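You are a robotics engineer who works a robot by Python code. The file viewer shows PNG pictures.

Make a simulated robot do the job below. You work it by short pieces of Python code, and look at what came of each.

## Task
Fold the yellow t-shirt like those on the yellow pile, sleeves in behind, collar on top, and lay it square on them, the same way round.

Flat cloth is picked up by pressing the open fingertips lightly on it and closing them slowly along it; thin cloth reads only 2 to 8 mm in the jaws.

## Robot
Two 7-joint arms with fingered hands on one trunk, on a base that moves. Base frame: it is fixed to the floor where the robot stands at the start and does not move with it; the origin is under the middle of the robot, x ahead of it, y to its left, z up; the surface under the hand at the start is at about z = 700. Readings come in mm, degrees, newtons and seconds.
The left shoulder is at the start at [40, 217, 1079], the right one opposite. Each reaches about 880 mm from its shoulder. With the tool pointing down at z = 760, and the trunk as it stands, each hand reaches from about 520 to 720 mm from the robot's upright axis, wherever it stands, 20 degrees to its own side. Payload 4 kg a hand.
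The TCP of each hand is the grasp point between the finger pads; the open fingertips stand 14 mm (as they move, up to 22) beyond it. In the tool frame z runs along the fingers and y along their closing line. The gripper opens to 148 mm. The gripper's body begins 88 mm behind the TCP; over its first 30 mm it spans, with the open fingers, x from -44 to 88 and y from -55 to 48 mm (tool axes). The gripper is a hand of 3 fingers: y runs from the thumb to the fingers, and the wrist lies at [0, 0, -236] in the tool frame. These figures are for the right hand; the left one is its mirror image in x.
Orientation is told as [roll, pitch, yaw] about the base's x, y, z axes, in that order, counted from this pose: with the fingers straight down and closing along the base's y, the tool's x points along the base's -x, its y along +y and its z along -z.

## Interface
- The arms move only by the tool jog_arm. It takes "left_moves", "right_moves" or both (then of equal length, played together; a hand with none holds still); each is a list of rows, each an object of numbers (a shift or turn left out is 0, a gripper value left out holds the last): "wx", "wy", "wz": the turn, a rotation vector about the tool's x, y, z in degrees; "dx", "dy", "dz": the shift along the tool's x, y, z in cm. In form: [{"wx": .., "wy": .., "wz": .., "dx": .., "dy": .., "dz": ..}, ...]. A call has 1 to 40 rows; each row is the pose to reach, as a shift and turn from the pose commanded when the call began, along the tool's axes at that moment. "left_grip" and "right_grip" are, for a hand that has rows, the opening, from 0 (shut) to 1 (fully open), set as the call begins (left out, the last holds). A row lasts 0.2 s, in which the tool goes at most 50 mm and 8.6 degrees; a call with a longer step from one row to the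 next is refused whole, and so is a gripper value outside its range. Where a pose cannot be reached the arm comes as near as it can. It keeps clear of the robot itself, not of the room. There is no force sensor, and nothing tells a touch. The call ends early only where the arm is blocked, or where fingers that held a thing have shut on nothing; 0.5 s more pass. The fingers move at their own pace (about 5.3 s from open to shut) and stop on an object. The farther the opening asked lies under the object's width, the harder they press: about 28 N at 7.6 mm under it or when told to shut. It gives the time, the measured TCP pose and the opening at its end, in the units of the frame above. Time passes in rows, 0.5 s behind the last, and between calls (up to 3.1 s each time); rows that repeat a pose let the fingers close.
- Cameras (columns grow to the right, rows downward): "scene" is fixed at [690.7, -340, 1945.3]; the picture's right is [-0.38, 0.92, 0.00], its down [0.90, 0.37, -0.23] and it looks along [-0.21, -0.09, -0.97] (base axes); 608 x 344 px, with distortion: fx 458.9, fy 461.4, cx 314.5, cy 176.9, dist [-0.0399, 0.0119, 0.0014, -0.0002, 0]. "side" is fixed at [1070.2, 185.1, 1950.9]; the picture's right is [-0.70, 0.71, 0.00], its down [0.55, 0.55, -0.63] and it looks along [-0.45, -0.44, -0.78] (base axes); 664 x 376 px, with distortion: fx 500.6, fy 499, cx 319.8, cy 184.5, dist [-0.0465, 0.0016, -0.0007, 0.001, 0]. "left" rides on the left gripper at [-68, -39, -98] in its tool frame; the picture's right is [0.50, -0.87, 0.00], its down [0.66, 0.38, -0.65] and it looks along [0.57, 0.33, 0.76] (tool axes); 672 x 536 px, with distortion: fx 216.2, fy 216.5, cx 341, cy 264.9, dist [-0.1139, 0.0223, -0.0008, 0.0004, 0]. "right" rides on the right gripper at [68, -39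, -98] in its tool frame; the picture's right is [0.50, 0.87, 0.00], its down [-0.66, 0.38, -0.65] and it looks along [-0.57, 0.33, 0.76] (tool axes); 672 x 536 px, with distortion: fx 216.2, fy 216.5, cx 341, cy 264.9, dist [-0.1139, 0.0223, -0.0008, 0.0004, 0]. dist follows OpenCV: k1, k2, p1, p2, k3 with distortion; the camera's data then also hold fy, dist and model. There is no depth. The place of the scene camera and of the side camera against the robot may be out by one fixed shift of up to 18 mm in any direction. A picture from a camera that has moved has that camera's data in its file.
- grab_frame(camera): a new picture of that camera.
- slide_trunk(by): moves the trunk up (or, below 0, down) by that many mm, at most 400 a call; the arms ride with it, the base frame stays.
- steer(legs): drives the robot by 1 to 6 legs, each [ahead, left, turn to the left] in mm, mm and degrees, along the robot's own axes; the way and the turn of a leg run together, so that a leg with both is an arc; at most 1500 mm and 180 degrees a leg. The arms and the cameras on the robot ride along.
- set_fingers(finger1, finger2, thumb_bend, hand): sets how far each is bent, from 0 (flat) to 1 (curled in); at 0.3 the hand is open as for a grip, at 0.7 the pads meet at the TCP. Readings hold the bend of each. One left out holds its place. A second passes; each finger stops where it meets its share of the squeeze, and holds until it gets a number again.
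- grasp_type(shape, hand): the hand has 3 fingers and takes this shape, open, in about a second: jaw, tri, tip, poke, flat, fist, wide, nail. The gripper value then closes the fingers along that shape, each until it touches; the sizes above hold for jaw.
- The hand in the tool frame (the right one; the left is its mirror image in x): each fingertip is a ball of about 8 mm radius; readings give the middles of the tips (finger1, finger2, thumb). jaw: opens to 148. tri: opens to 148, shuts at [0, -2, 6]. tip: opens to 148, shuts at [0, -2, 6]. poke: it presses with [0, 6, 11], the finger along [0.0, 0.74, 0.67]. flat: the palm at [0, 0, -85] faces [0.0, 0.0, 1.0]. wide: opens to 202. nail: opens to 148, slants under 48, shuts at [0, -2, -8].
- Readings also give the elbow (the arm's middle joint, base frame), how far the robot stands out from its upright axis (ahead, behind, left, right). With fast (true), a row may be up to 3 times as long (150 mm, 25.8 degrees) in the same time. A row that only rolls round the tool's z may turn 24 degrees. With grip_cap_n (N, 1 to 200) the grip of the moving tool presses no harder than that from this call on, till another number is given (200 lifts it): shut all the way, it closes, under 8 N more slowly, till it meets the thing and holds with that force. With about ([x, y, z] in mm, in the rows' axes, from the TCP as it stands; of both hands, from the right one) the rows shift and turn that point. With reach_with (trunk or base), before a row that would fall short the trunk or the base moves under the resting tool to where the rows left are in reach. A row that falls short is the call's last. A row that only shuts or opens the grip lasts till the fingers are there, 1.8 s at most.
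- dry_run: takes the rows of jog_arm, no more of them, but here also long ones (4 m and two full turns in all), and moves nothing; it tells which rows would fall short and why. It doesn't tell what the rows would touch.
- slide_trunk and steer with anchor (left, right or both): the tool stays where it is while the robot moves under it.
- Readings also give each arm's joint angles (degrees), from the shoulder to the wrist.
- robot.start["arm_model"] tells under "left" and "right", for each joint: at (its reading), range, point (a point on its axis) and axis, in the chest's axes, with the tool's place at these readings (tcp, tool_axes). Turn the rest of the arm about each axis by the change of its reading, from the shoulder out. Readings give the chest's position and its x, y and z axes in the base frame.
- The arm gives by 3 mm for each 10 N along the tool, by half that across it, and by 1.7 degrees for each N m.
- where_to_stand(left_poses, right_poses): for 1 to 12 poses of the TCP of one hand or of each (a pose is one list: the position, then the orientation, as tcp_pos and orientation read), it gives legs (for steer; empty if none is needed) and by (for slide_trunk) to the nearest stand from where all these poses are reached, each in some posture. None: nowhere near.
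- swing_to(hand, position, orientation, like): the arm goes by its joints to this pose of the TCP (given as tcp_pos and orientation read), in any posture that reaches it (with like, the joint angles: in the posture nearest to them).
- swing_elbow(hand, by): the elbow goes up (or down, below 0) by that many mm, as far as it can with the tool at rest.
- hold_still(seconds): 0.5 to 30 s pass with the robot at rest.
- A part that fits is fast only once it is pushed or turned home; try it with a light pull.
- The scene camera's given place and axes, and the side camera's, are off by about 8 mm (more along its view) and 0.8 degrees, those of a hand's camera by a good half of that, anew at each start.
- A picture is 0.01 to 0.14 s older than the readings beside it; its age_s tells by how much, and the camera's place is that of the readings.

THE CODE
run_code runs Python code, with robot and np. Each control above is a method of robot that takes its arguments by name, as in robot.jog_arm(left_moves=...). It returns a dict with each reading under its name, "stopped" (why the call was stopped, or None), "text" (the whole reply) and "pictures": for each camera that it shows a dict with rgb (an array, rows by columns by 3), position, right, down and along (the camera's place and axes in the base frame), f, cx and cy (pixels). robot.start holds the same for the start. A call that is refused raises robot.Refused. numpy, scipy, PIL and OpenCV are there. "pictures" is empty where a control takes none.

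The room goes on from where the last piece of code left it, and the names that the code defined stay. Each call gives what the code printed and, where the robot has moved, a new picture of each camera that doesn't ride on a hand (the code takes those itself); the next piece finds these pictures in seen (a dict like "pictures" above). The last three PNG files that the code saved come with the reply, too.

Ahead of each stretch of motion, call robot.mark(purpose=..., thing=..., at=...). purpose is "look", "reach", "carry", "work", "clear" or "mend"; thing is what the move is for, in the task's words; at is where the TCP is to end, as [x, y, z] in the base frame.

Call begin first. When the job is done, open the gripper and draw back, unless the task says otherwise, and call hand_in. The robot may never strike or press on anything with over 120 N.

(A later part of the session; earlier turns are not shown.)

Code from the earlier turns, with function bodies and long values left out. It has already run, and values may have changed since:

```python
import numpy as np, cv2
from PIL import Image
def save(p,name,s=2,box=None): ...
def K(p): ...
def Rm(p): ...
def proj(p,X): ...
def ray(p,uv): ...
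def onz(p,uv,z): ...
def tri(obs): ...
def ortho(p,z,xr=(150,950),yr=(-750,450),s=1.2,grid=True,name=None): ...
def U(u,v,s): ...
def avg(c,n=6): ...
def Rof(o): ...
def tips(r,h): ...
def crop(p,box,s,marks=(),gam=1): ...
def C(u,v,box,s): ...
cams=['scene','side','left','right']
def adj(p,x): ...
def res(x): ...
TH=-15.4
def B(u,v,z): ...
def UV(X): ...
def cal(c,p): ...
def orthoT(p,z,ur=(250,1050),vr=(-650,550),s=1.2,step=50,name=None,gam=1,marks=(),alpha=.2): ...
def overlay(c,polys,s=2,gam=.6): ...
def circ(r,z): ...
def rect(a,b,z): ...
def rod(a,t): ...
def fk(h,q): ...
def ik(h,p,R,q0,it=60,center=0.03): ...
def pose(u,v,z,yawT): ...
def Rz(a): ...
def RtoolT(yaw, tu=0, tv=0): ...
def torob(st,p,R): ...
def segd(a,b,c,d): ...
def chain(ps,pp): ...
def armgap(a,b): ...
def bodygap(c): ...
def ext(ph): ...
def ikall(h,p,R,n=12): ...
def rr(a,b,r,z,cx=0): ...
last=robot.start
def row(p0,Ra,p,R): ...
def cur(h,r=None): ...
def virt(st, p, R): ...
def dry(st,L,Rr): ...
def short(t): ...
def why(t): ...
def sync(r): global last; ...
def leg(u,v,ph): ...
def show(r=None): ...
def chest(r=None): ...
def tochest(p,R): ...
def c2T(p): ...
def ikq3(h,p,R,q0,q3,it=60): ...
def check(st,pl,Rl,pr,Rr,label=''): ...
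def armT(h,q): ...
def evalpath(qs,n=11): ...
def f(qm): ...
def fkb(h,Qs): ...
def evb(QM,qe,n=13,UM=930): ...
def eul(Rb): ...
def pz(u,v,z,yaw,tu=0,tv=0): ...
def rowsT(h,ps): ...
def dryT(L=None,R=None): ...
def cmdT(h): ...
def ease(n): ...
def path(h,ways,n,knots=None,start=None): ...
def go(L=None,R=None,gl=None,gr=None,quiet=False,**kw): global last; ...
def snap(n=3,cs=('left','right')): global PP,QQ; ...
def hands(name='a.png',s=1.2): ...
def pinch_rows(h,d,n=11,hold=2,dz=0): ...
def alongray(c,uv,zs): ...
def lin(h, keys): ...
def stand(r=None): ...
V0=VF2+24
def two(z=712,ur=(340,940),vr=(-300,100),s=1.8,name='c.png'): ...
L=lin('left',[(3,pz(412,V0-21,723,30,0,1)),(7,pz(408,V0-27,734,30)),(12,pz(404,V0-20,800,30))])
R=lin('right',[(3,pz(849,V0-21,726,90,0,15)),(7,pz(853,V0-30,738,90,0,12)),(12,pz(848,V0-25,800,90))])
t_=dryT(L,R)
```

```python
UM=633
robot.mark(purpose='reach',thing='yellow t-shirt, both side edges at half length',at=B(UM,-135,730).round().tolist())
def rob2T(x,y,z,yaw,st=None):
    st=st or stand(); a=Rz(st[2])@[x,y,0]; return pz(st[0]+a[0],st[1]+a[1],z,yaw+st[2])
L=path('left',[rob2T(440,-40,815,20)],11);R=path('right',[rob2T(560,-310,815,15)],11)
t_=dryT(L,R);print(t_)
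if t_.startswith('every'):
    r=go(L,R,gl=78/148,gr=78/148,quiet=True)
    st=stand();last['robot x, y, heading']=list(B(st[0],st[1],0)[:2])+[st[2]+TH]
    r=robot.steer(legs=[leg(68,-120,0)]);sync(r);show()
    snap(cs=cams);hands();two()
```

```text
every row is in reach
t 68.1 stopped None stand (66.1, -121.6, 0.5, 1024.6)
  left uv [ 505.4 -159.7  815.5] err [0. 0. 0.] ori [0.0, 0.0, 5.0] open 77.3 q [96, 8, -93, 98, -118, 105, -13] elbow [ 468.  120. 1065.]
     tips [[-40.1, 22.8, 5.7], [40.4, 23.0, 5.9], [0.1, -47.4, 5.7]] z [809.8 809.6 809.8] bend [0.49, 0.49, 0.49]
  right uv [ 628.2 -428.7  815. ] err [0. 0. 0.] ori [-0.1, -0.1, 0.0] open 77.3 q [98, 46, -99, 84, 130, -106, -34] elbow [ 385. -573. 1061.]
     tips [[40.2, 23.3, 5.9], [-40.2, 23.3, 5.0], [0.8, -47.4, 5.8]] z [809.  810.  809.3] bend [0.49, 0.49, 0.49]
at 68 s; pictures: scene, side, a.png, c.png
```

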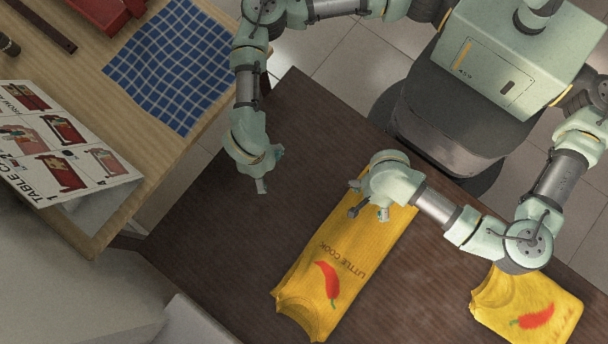

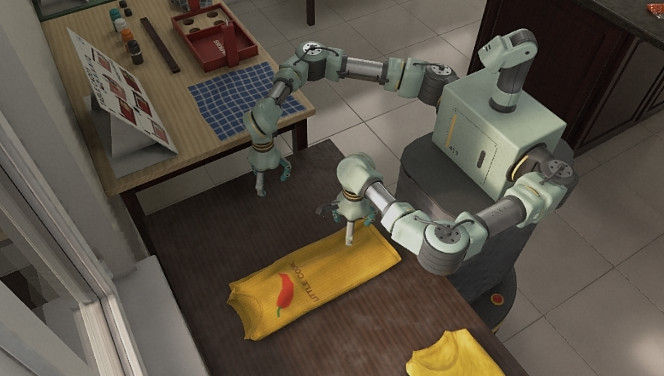

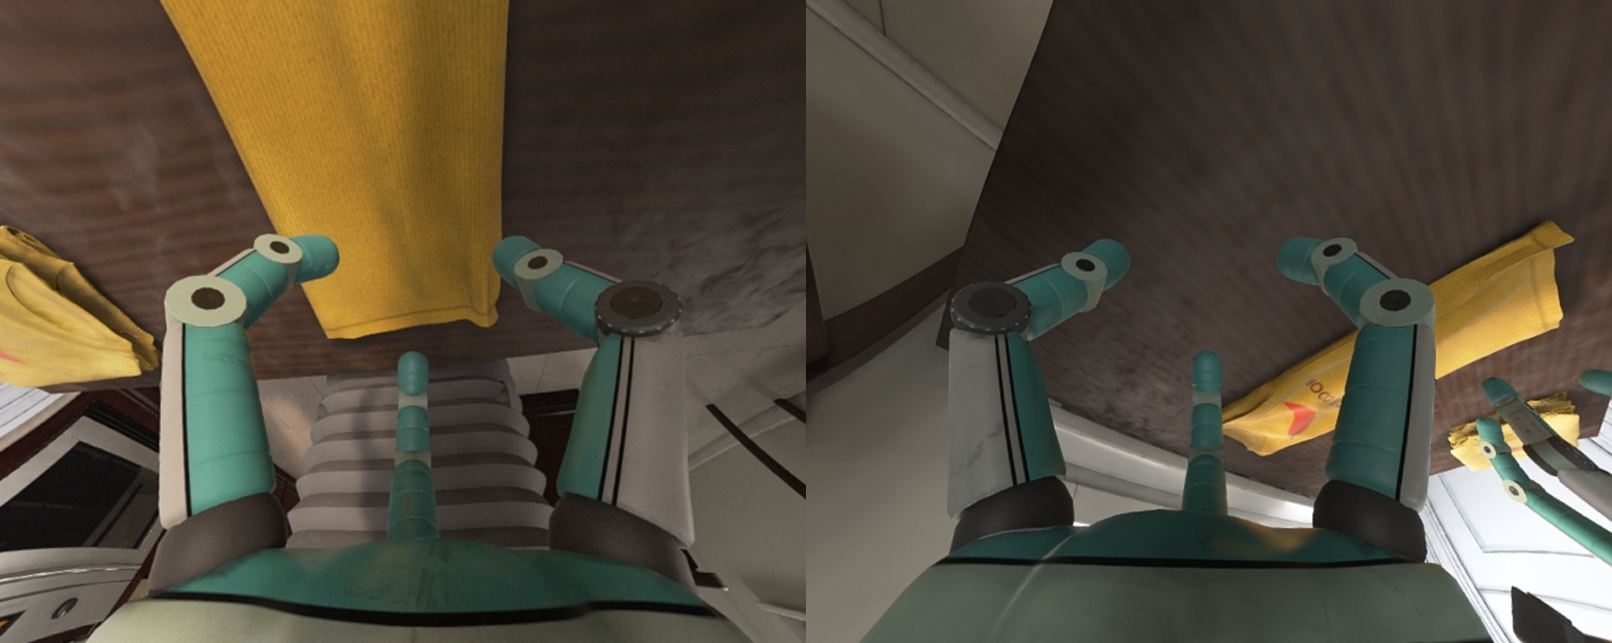

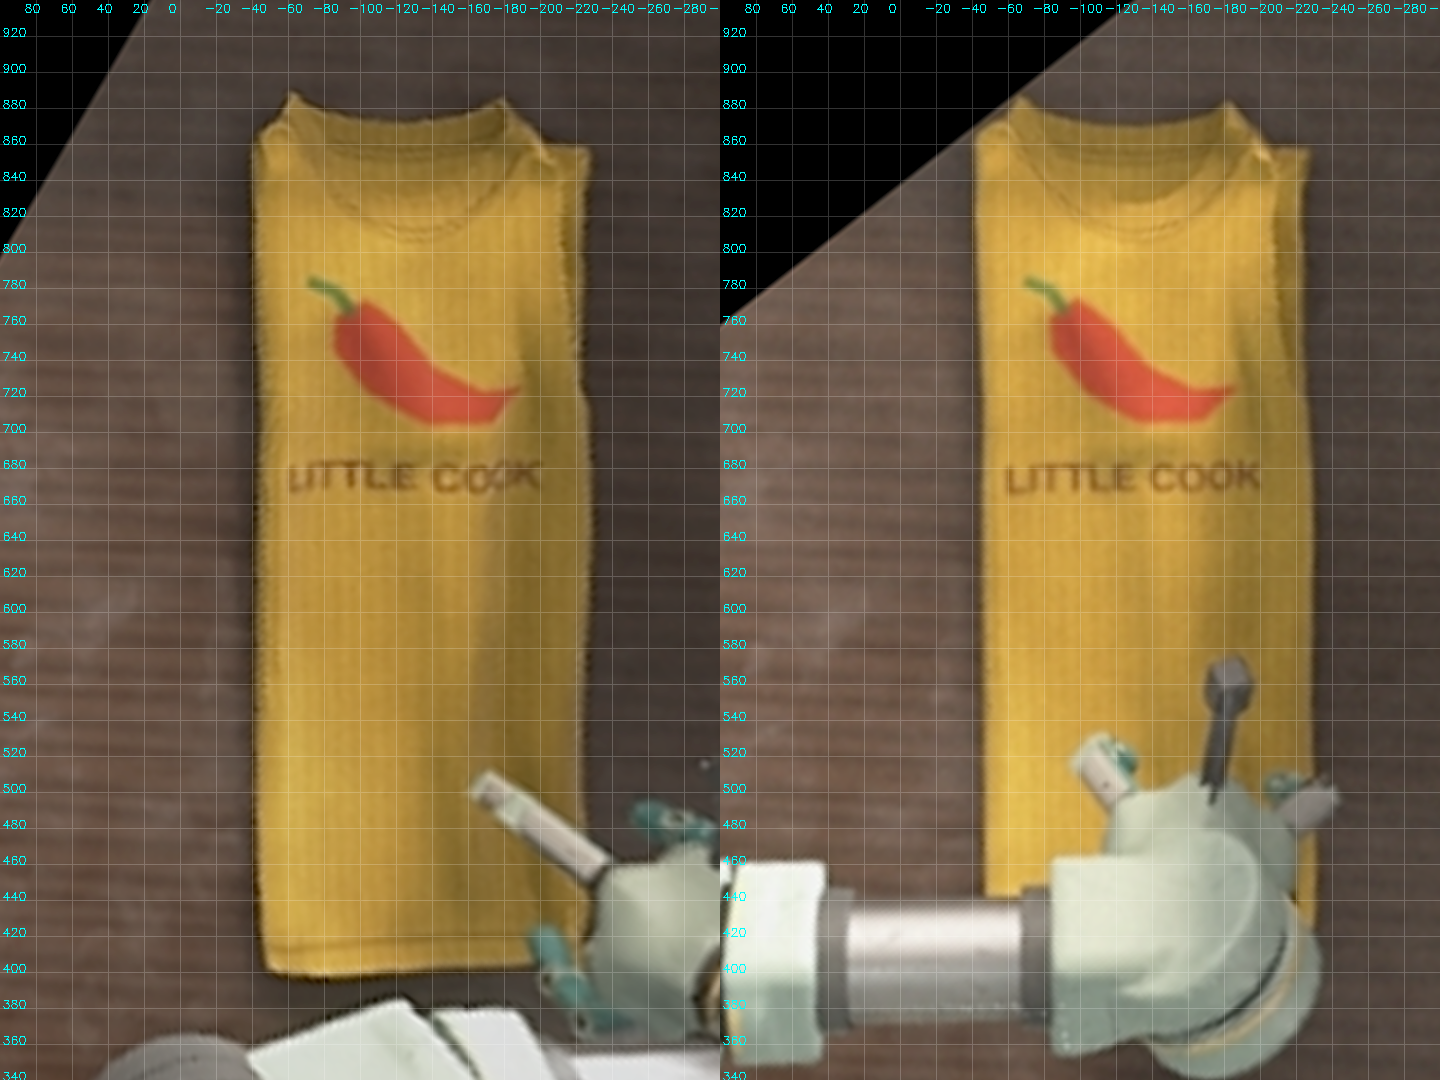

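```python
def pair(u,v,z,ang,half=76,lean=0,splay=0):
    # ang: turn of the shirt (0: collar side toward +u). lean: fingers lean toward the collar side. splay: wrists lean apart
    M=Rz(ang);out=[]
    for sg,yaw in ((1,60),(-1,0)):
        out.append((np.array([u,v,z])+M@[0,sg*half,0],M@RtoolT(yaw,lean,-sg*splay)))
    return out
def dry2(seq): return dryT([s[0] for s in seq],[s[1] for s in seq])
def shift(s,st_to):
    # pose for stand st_to seen from the present stand
    st=stand();o=[]
    for p,R in s:
        M=Rz(st[2]-st_to[2]);o.append((M@(p-[st_to[0],st_to[1],0])+[st[0],st[1],st[3]-st_to[3]],M@R))
    return o
base=[pair(633,-137,770,0,95),pair(633,-137,718,0,95),pair(664,-137,718,0,77)]
print('pinch',dry2(base))
lift=[pair(700,-137,800,0,77,12),pair(700,-137,900,0,77,15)]
print('lift',dry2(base+lift))
for st4 in ((66,330,0,1135),(40,330,0,1135),(50,380,-10,1135),(66,280,0,1135)):
    turn=[pair(600,-130,910,-30,77,10),pair(530,-150,910,-60,77,15)]
    put=[shift(pair(487,v,z,-90,77,ln),st4) for v,z,ln in ((170,1020,25),(200,990,25),(300,880,20),(405,770,10))]
    print(st4,dry2(base+lift+turn+put))
```

```text
pinch every row is in reach
lift every row is in reach
(66, 330, 0, 1135) every row is in reach
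(40, 330, 0, 1135) every row is in reach
(50, 380, -10, 1135) every row is in reach
(66, 280, 0, 1135) every row is in reach
at 68 s; pictures: scene, side
```

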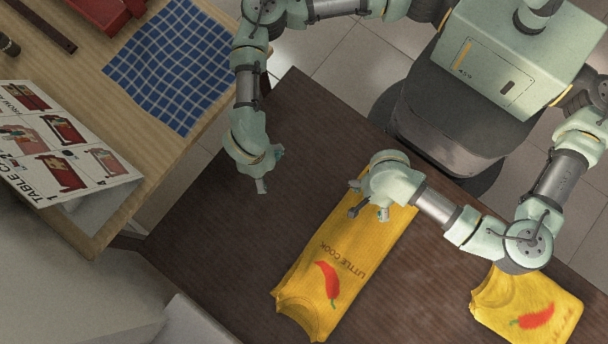

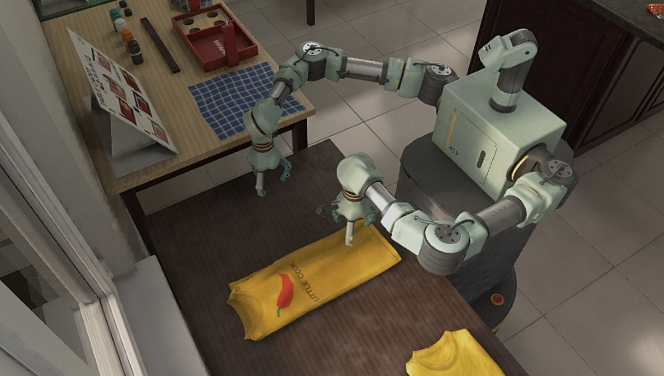

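```python
L=lin('left',[(5,pz(590,-80,795,45)),(9,pz(632,-44,752,60)),(11,pz(UM,-43,730,60)),(14,pz(UM,-43,718,60))])
R=lin('right',[(5,pz(632,-310,795,6)),(9,pz(633,-234,752,0)),(11,pz(UM,-231,730,0)),(14,pz(UM,-231,718,0))])
t_=dryT(L,R);print(t_)
if t_.startswith('every'):
    r=go(L,R)
    snap();hands()
    a=orthoT(QQ['left'],708,(540,740),(-170,20),3.5,20);b=orthoT(QQ['right'],708,(540,740),(-300,-110),3.5,20)
    Image.fromarray(np.hstack([a,b])).save('b.png')
```

```text
every row is in reach
t 71.6 stopped None stand (66.3, -120.0, 0.5, 1024.6)
  left uv [633.3 -42.  718.3] err [0.3 1.  0.3] ori [-0.3, 0.3, 44.6] open 77.5 q [86, 17, -96, 76, -122, 98, -1] elbow [460. 180. 997.]
     tips [[-40.1, 22.8, 5.7], [40.4, 23.0, 5.9], [0.1, -47.4, 5.7]] z [712.3 712.5 712.8] bend [0.49, 0.49, 0.49]
  right uv [ 633.1 -229.5  719.4] err [0.1 1.5 1.4] ori [0.1, 0.0, -15.4] open 77.3 q [90, 22, -103, 80, 119, -92, -4] elbow [ 458. -443. 1018.]
     tips [[40.2, 23.3, 5.9], [-40.0, 22.9, 6.1], [0.8, -47.4, 5.8]] z [713.5 713.3 713.5] bend [0.49, 0.49, 0.49]
at 72 s; pictures: scene, side, a.png, b.png
```

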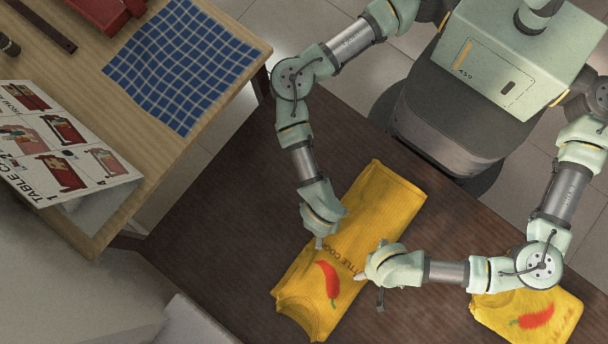

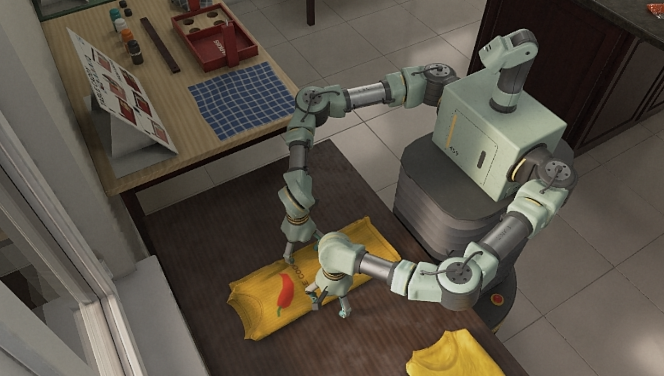

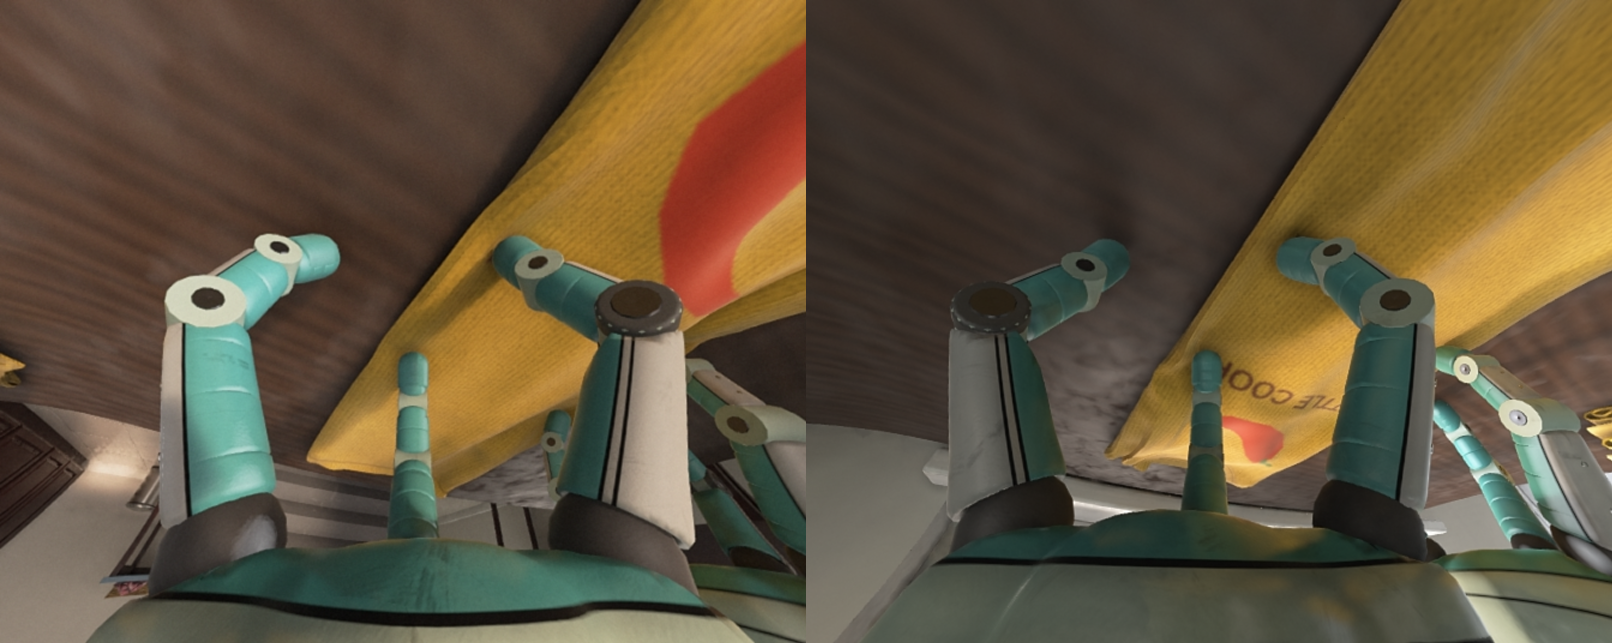

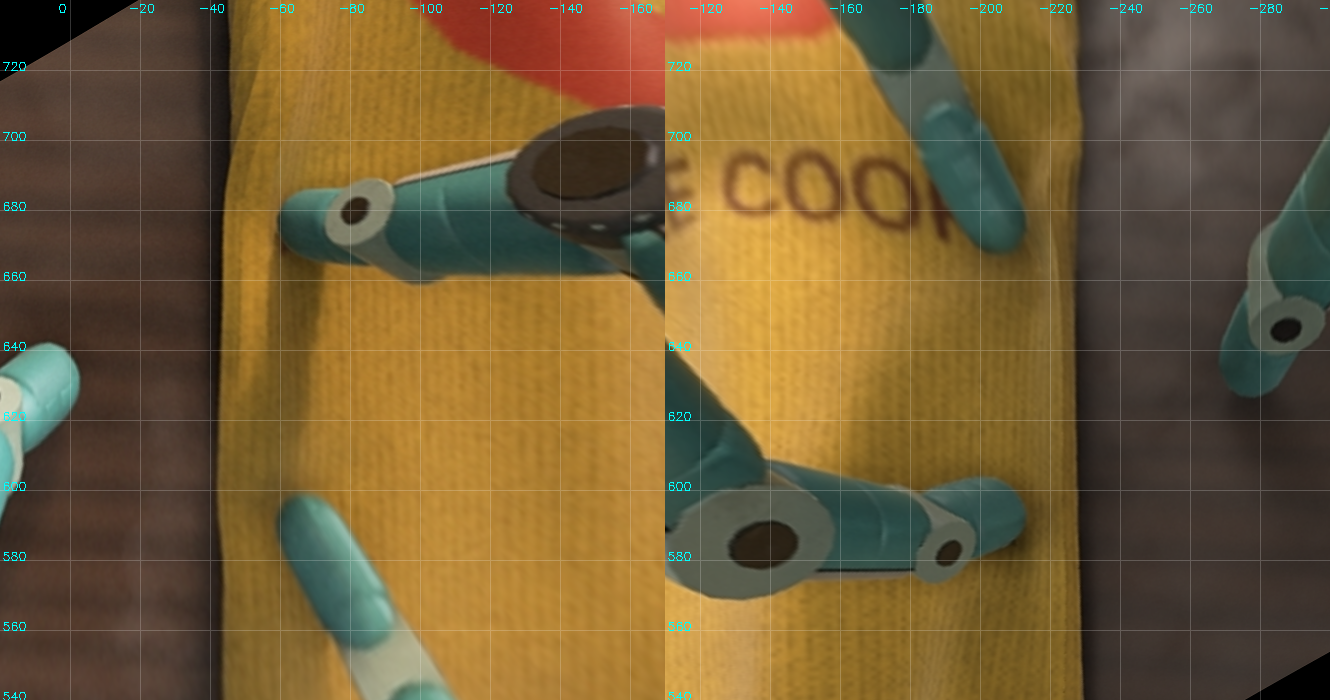

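```python
robot.mark(purpose='work',thing='yellow t-shirt, pinch at half length',at=B(UM+30,-137,717).round().tolist())
L=[(p-[0,0,2.4],R_) for p,R_ in pinch_rows('left',(30,-17),13)];R=[(p-[0,0,1.4],R_) for p,R_ in pinch_rows('right',(30,16),13)]
t_=dryT(L,R);print(t_)
if t_.startswith('every'):
    r=go(L,R,gl=0,gr=0)
    snap(cs=cams);hands()
    Image.fromarray(np.vstack([crop(PP['left'],(220,150,460,310),4,gam=.7),crop(PP['right'],(220,150,460,310),4,gam=.7)])).save('b.png')
    two()
```

```text
every row is in reach
t 75.2 stopped None stand (66.0, -120.1, 0.5, 1024.6)
  left uv [664.5 -59.6 717.8] err [1.5 0.4 2.2] ori [-0.4, 0.3, 44.5] open 2.7 q [86, 11, -96, 64, -120, 98, -8] elbow [466. 141. 996.]
     tips [[-7.9, 6.6, 6.7], [12.7, 8.8, 5.1], [0.3, -5.8, 6.1]] z [711.  712.7 711.7] bend [0.69, 0.67, 0.7]
  right uv [ 663.6 -213.3  719.2] err [0.6 1.7 2.6] ori [0.1, 0.2, -15.4] open 0.0 q [88, 17, -101, 68, 121, -94, -10] elbow [ 467. -409. 1010.]
     tips [[13.6, 7.9, 6.2], [-11.5, 8.1, 6.4], [-0.1, -2.6, 7.1]] z [713.1 712.8 712.1] bend [0.66, 0.67, 0.7]
at 77 s; pictures: scene, side, a.png, b.png, c.png
```

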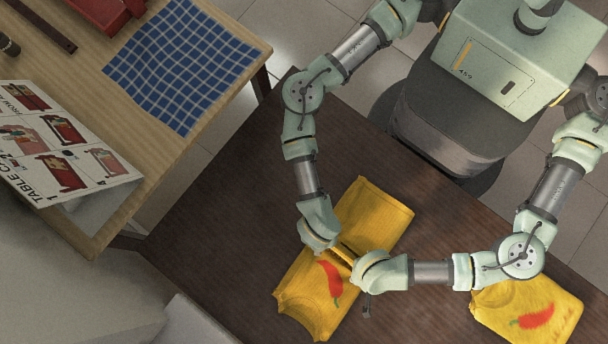

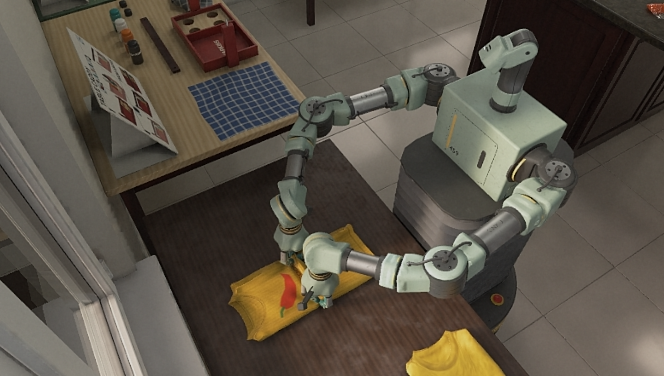

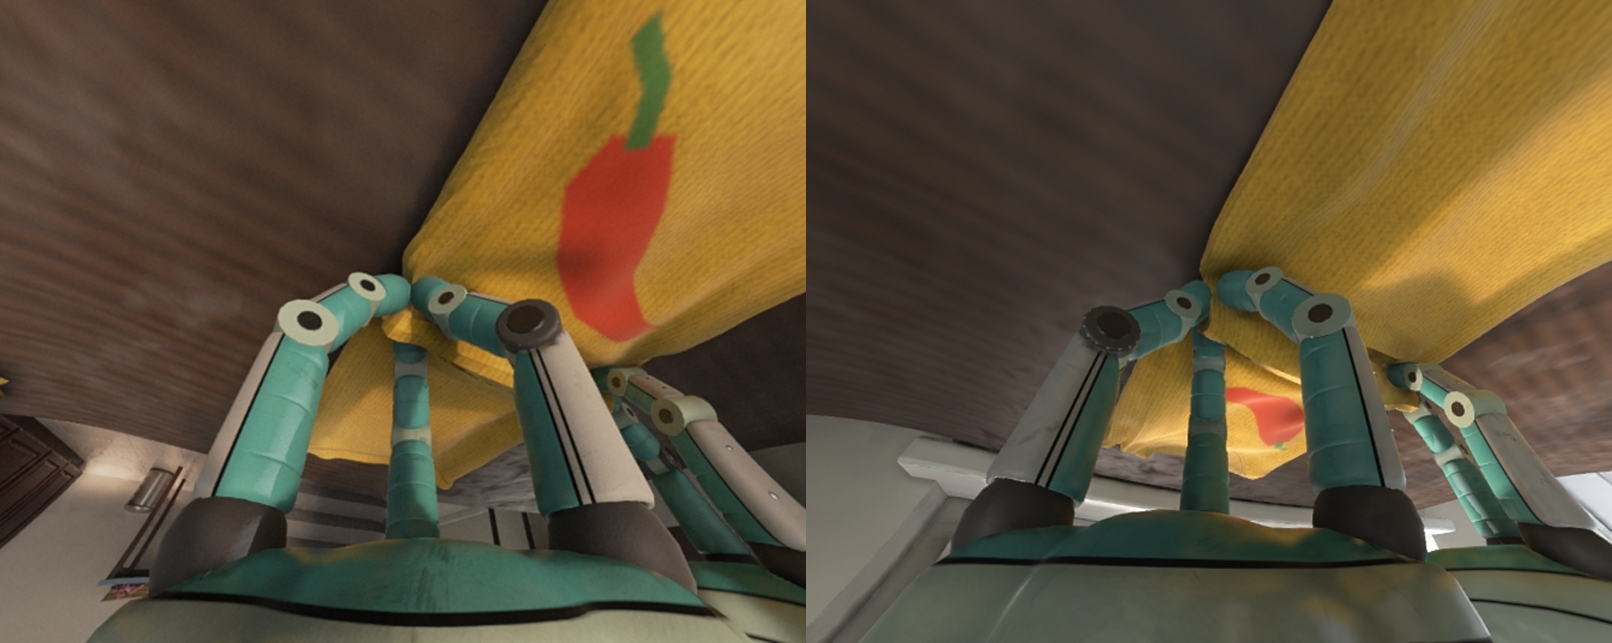

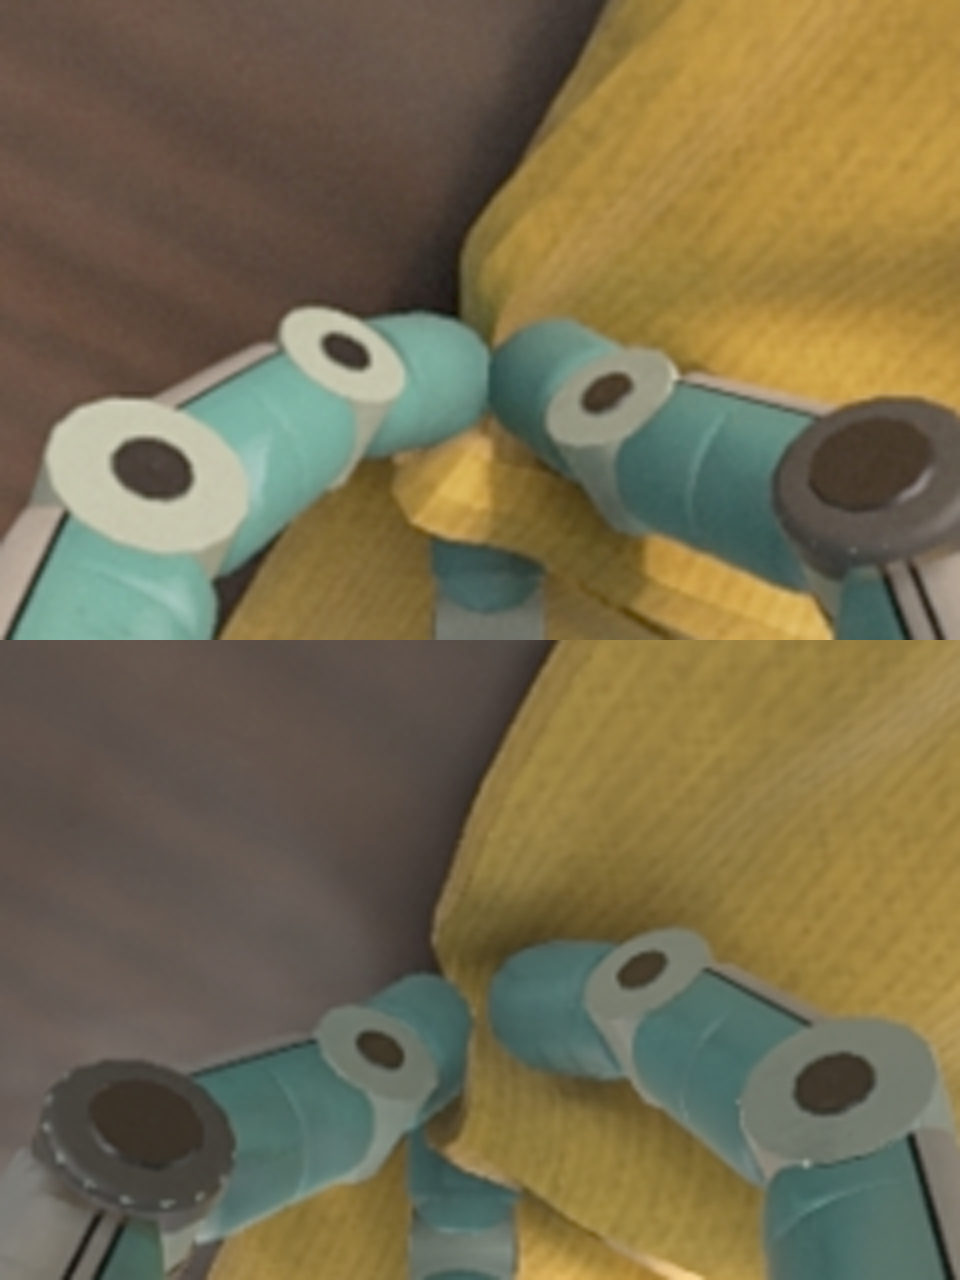

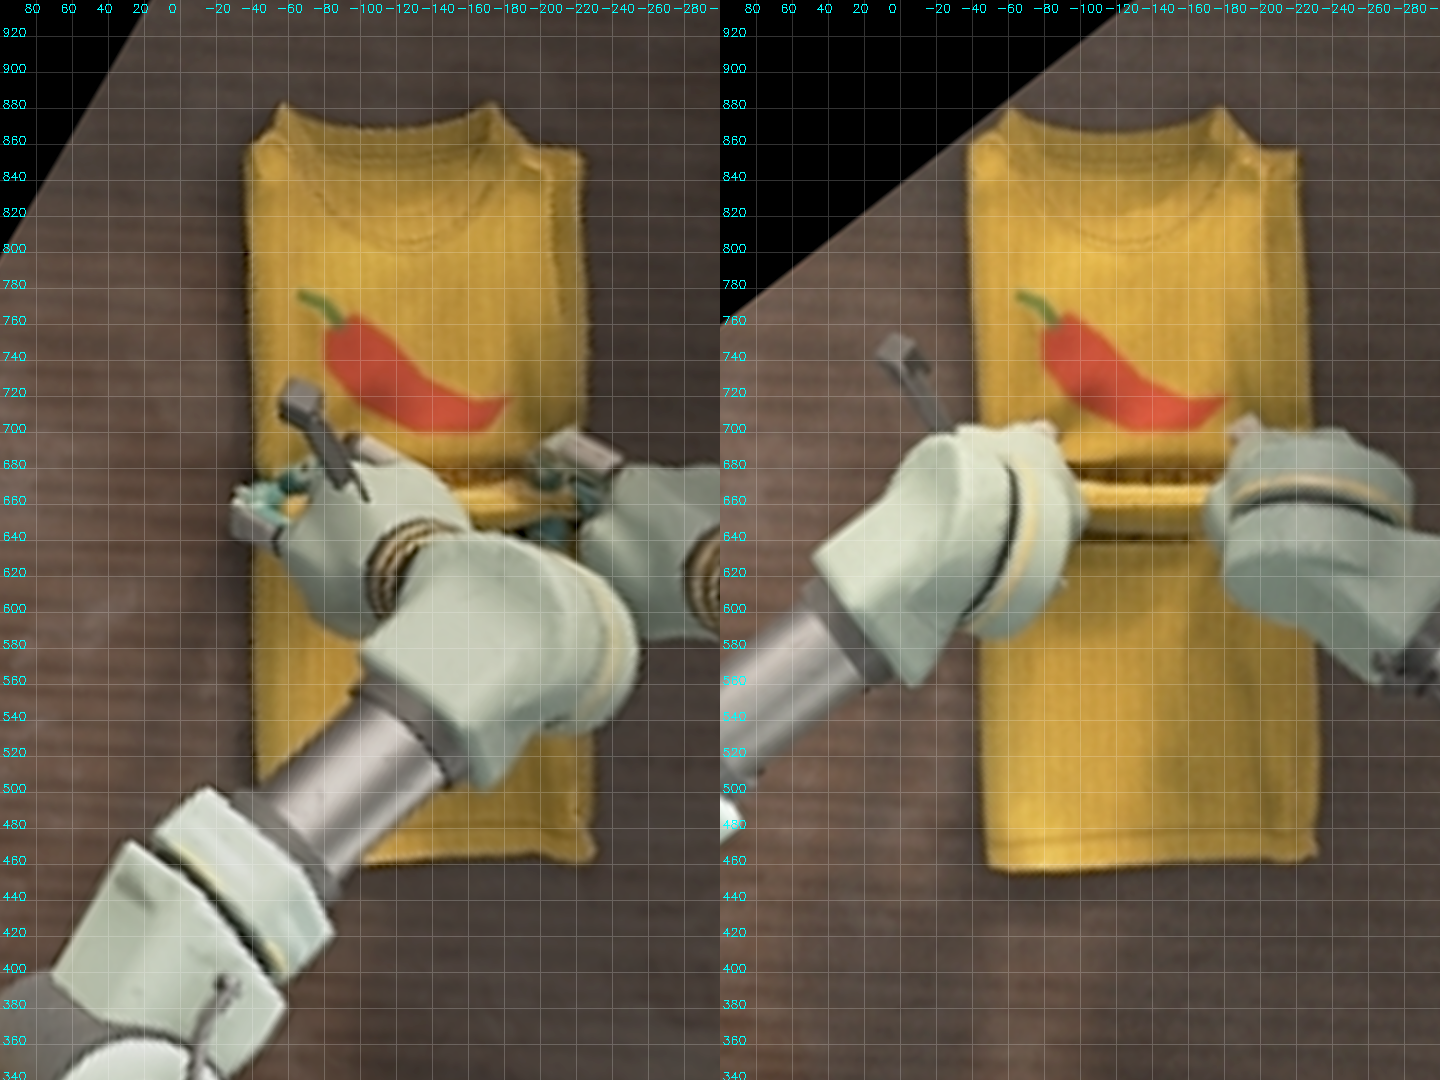

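```python
robot.mark(purpose='work',thing='yellow t-shirt, fold it in half',at=B(690,-137,980).round().tolist())
def ppath(ways,n,knots=None):
    L=path('left',[w[0] for w in ways],n,knots);R=path('right',[w[1] for w in ways],n,knots);return L,R
L,R=ppath([pair(672,-137.5,742,0,77.5,2),pair(700,-137.5,835,0,77.5,8)],11,[0,.22,1])
t_=dryT(L,R);print(t_)
if t_.startswith('every'):
    r=go(L,R)
    snap(cs=cams);hands()
    save(PP['side'],'b.png',4,(170,150,450,376))
```

```text
every row is in reach
t 80.5 stopped None stand (67.2, -120.0, 0.5, 1024.9)
  left uv [699.9 -59.6 834.2] err [-0.1  0.4 -0.8] ori [-6.9, -3.8, 44.8] open 2.5 q [96, 11, -94, 63, -122, 103, -10] elbow [ 465.  141. 1065.]
     tips [[-6.8, 7.6, 7.3], [12.7, 8.8, 5.1], [0.3, -5.8, 6.1]] z [826.5 827.3 828.8] bend [0.69, 0.67, 0.7]
  right uv [ 700.2 -215.   834. ] err [ 0.2  0.  -1. ] ori [-0.1, -7.8, -15.5] open 0.0 q [100, 17, -100, 68, 125, -98, -8] elbow [ 463. -411. 1080.]
     tips [[11.7, 8.4, 5.7], [-10.5, 8.0, 5.9], [0.0, -1.4, 6.8]] z [826.8 829.6 827.3] bend [0.67, 0.68, 0.7]
at 81 s; pictures: scene, side, a.png, b.png
```

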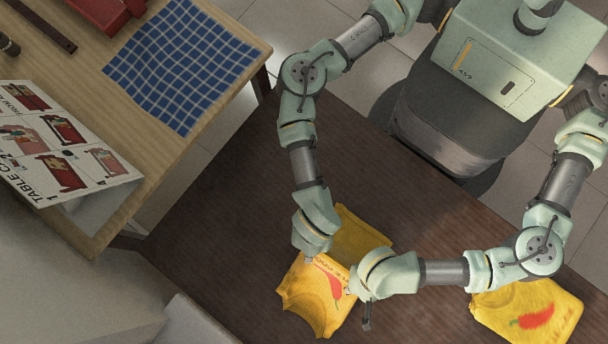

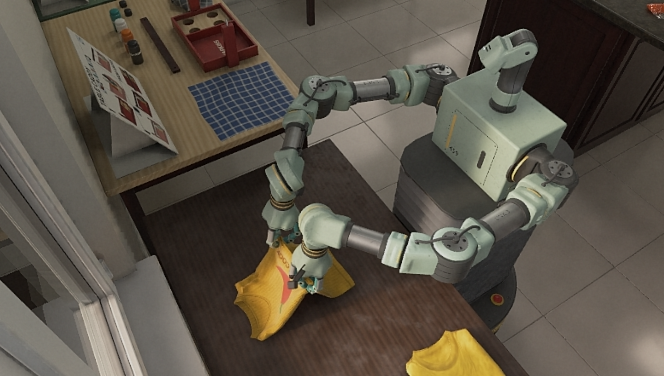

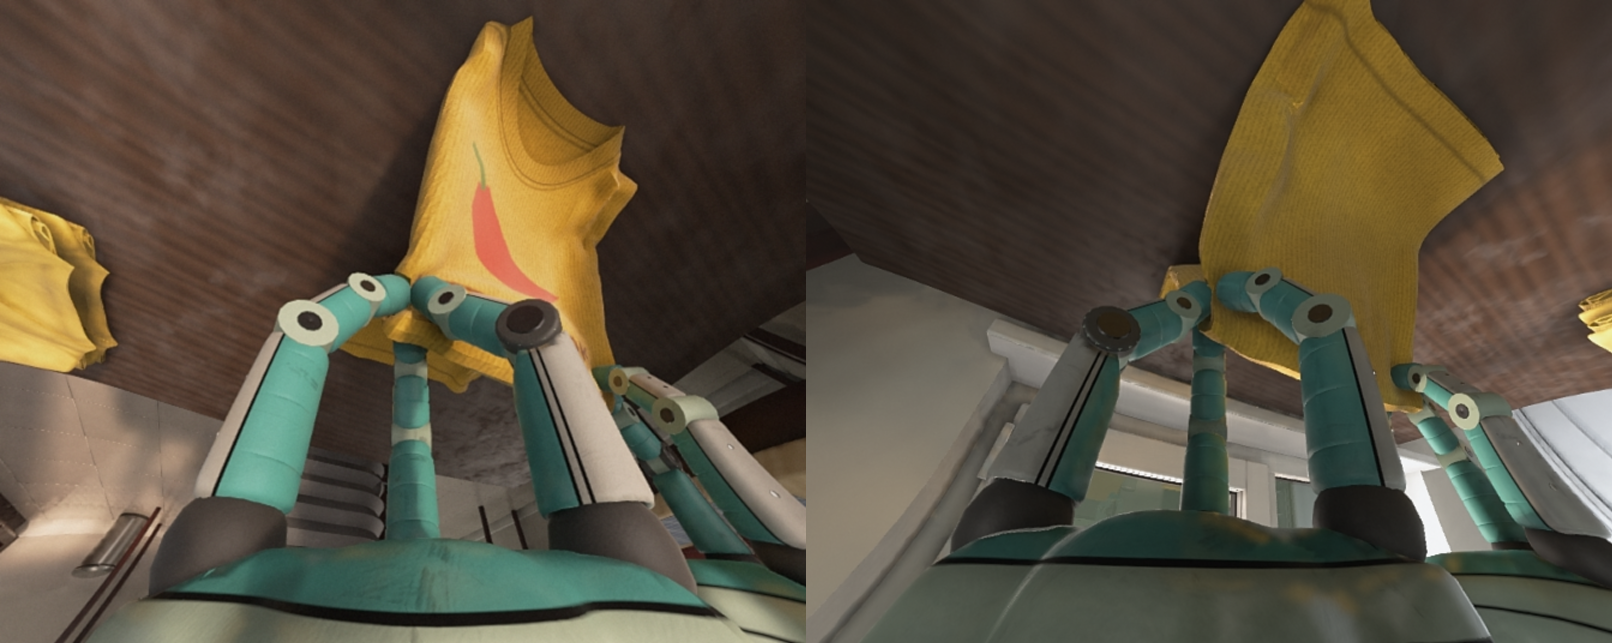

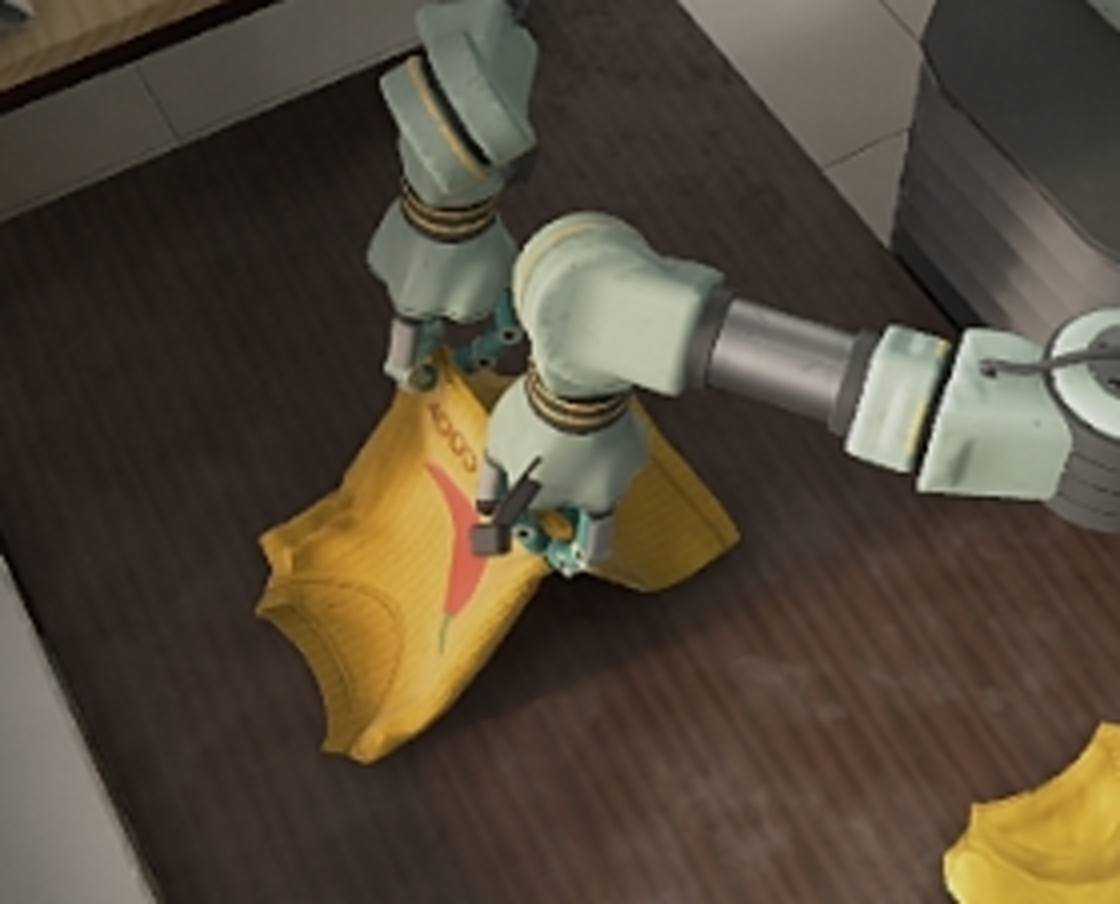

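```python
r=robot.slide_trunk(by=125);sync(r);show()
snap(cs=cams);hands()
save(PP['side'],'b.png',4,(170,150,450,376))
```

```text
t 82.9 stopped None stand (68.2, -120.1, 0.5, 1149.0)
  left uv [700.5 -59.7 957. ] err [0. 0. 0.] ori [-6.9, -3.8, 44.8] open 2.5 q [96, 11, -94, 64, -122, 103, -10] elbow [ 466.  141. 1189.]
     tips [[-6.8, 7.6, 7.3], [12.7, 8.8, 5.1], [0.3, -5.8, 6.1]] z [949.3 950.1 951.6] bend [0.69, 0.67, 0.7]
  right uv [ 701.  -214.7  957. ] err [0. 0. 0.] ori [-0.1, -7.8, -15.5] open 0.0 q [100, 17, -100, 68, 125, -98, -9] elbow [ 462. -410. 1205.]
     tips [[11.7, 8.4, 5.7], [-10.5, 8.0, 5.9], [0.0, -1.4, 6.8]] z [949.8 952.6 950.3] bend [0.67, 0.68, 0.7]
at 84 s; pictures: scene, side, a.png, b.png
```

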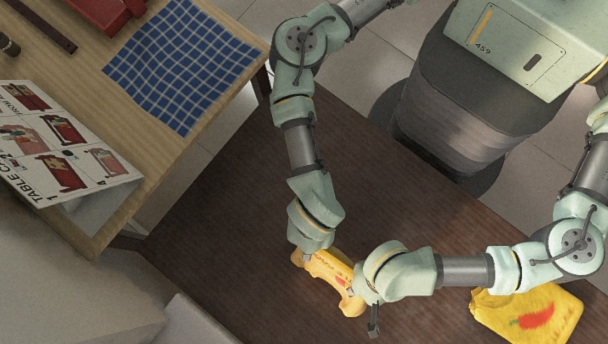

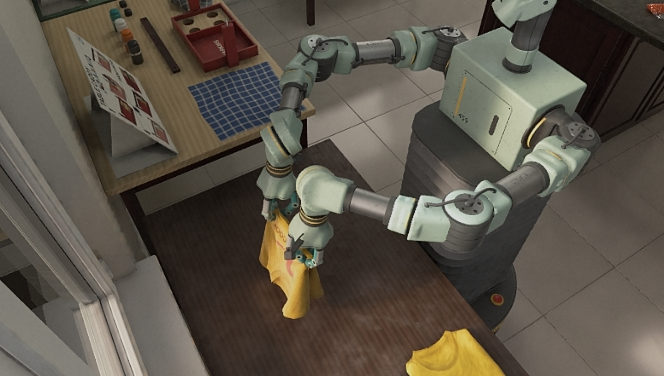

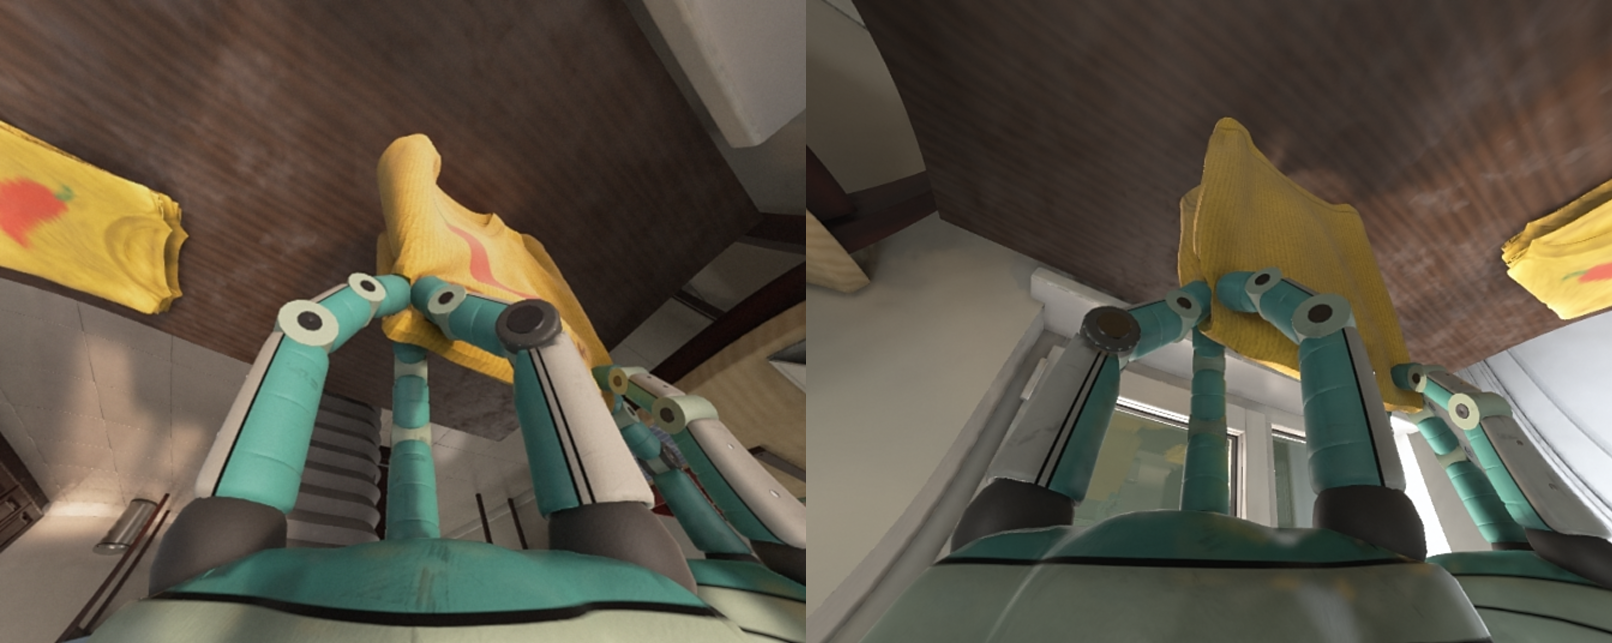

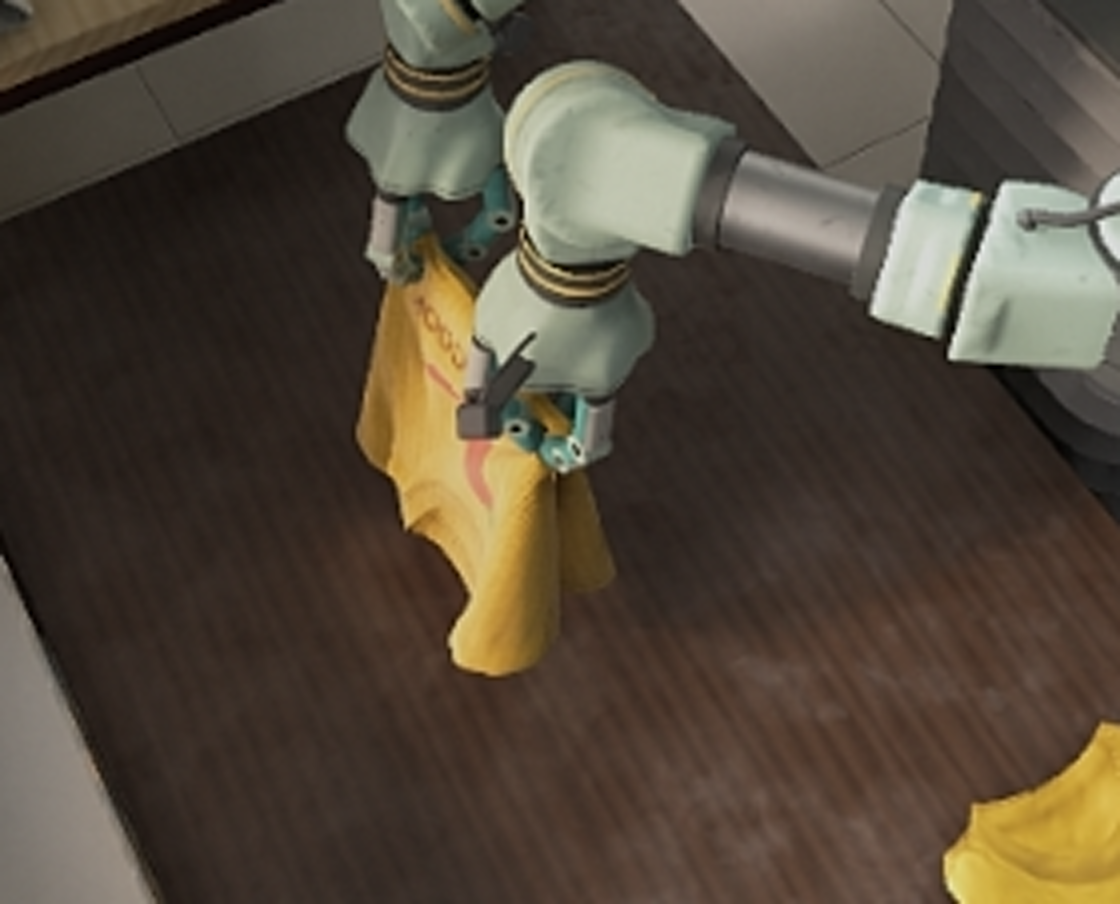

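```python
robot.mark(purpose='carry',thing='folded yellow t-shirt to the yellow pile',at=B(482,404,768).round().tolist())
n=21;ss=ease(n)
seq=[pair(700.7+(492-700.7)*s,-137.2+(-255+137.2)*s**1.5,957+28*min(1,2*s),-88*s,77.5,8+10*s) for s in ss]
L=[s[0] for s in seq];R=[s[1] for s in seq]
st4=(68,285,.5,1149)
put=[shift(pair(490-(v-215)*.035,v,z,-88,77.5,ln),st4) for v,z,ln in ((165,945,18),(250,890,18),(320,828,18),(404,768,15))]
print(dry2(seq+put))
for s in [seq[9],seq[14],seq[-1]]+put:
    cs=[]
    for h,(p,Rr) in zip(('left','right'),s):
        q,e,ps,pp=ikq3(h,*tochest(p,Rr),last[h+'_joint angles'],-97);cs.append(chain(ps,pp));print(q.round().astype(int),end=' ')
    print(round(armgap(*cs)))
```

```text
every row is in reach
[ 101   13  -97   77 -110   91  -34] [ 104   27  -97  108  128 -113   69] 155
[ 102    7  -97   79 -102   84  -54] [ 107   26  -97  123  140 -121  118] 154
[102   1 -97  78 -96  81 -68] [ 107   25  -97  129  148 -122  142] 147
[  97    4  -97   81 -101   79  -66] [ 100   22  -97  128  142 -123  146] 148
[  90   17  -97   92 -108   77  -66] [  90    8  -97  118  137 -126  153] 147
[  83   27  -97   96 -113   75  -70] [  79   -2  -97  104  130 -131  154] 142
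[  76   35  -97   96 -117   74  -79] [  69  -13  -97   86  117 -127  145] 134
at 84 s; pictures: scene, side
```

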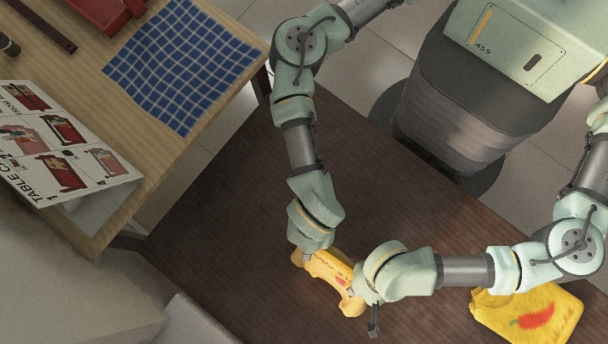

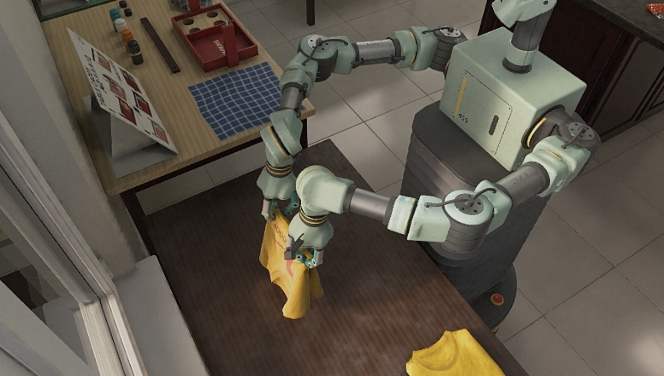

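```python
seq=[pair(700.7+(493-700.7)*s,-137.2+(-280+137.2)*s**1.5,957+30*min(1,2*s),-88*s,77.5,8+10*s) for s in ss]
L=[s[0] for s in seq];R=[s[1] for s in seq]
t_=dryT(L,R);print(t_)
if t_.startswith('every'):
    r=go(L,R)
    snap(cs=cams);hands()
    save(PP['side'],'b.png',4,(200,100,480,326))
```

```text
every row is in reach
t 89.4 stopped None stand (66.6, -120.9, 0.5, 1149.0)
  left uv [ 569.8 -277.8  987.6] err [-0.6 -0.5  0.6] ori [-15.5, -9.0, -42.0] open 2.5 q [97, -2, -88, 74, -107, 90, -68] elbow [ 465.   58. 1197.]
     tips [[-4.7, 7.0, 6.7], [13.6, 6.5, 4.5], [0.3, -5.8, 6.1]] z [980.1 979.5 983.3] bend [0.7, 0.67, 0.7]
  right uv [ 414.4 -284.5  986.9] err [-1.1 -1.8 -0.1] ori [0.1, -17.8, -103.2] open 0.0 q [135, 19, -130, 132, 136, -80, 110] elbow [ 373. -429. 1385.]
     tips [[13.7, 6.8, 4.9], [-9.5, 8.9, 4.9], [0.0, -1.4, 6.8]] z [978.1 985.2 980.4] bend [0.67, 0.68, 0.7]
at 90 s; pictures: scene, side, a.png, b.png
```

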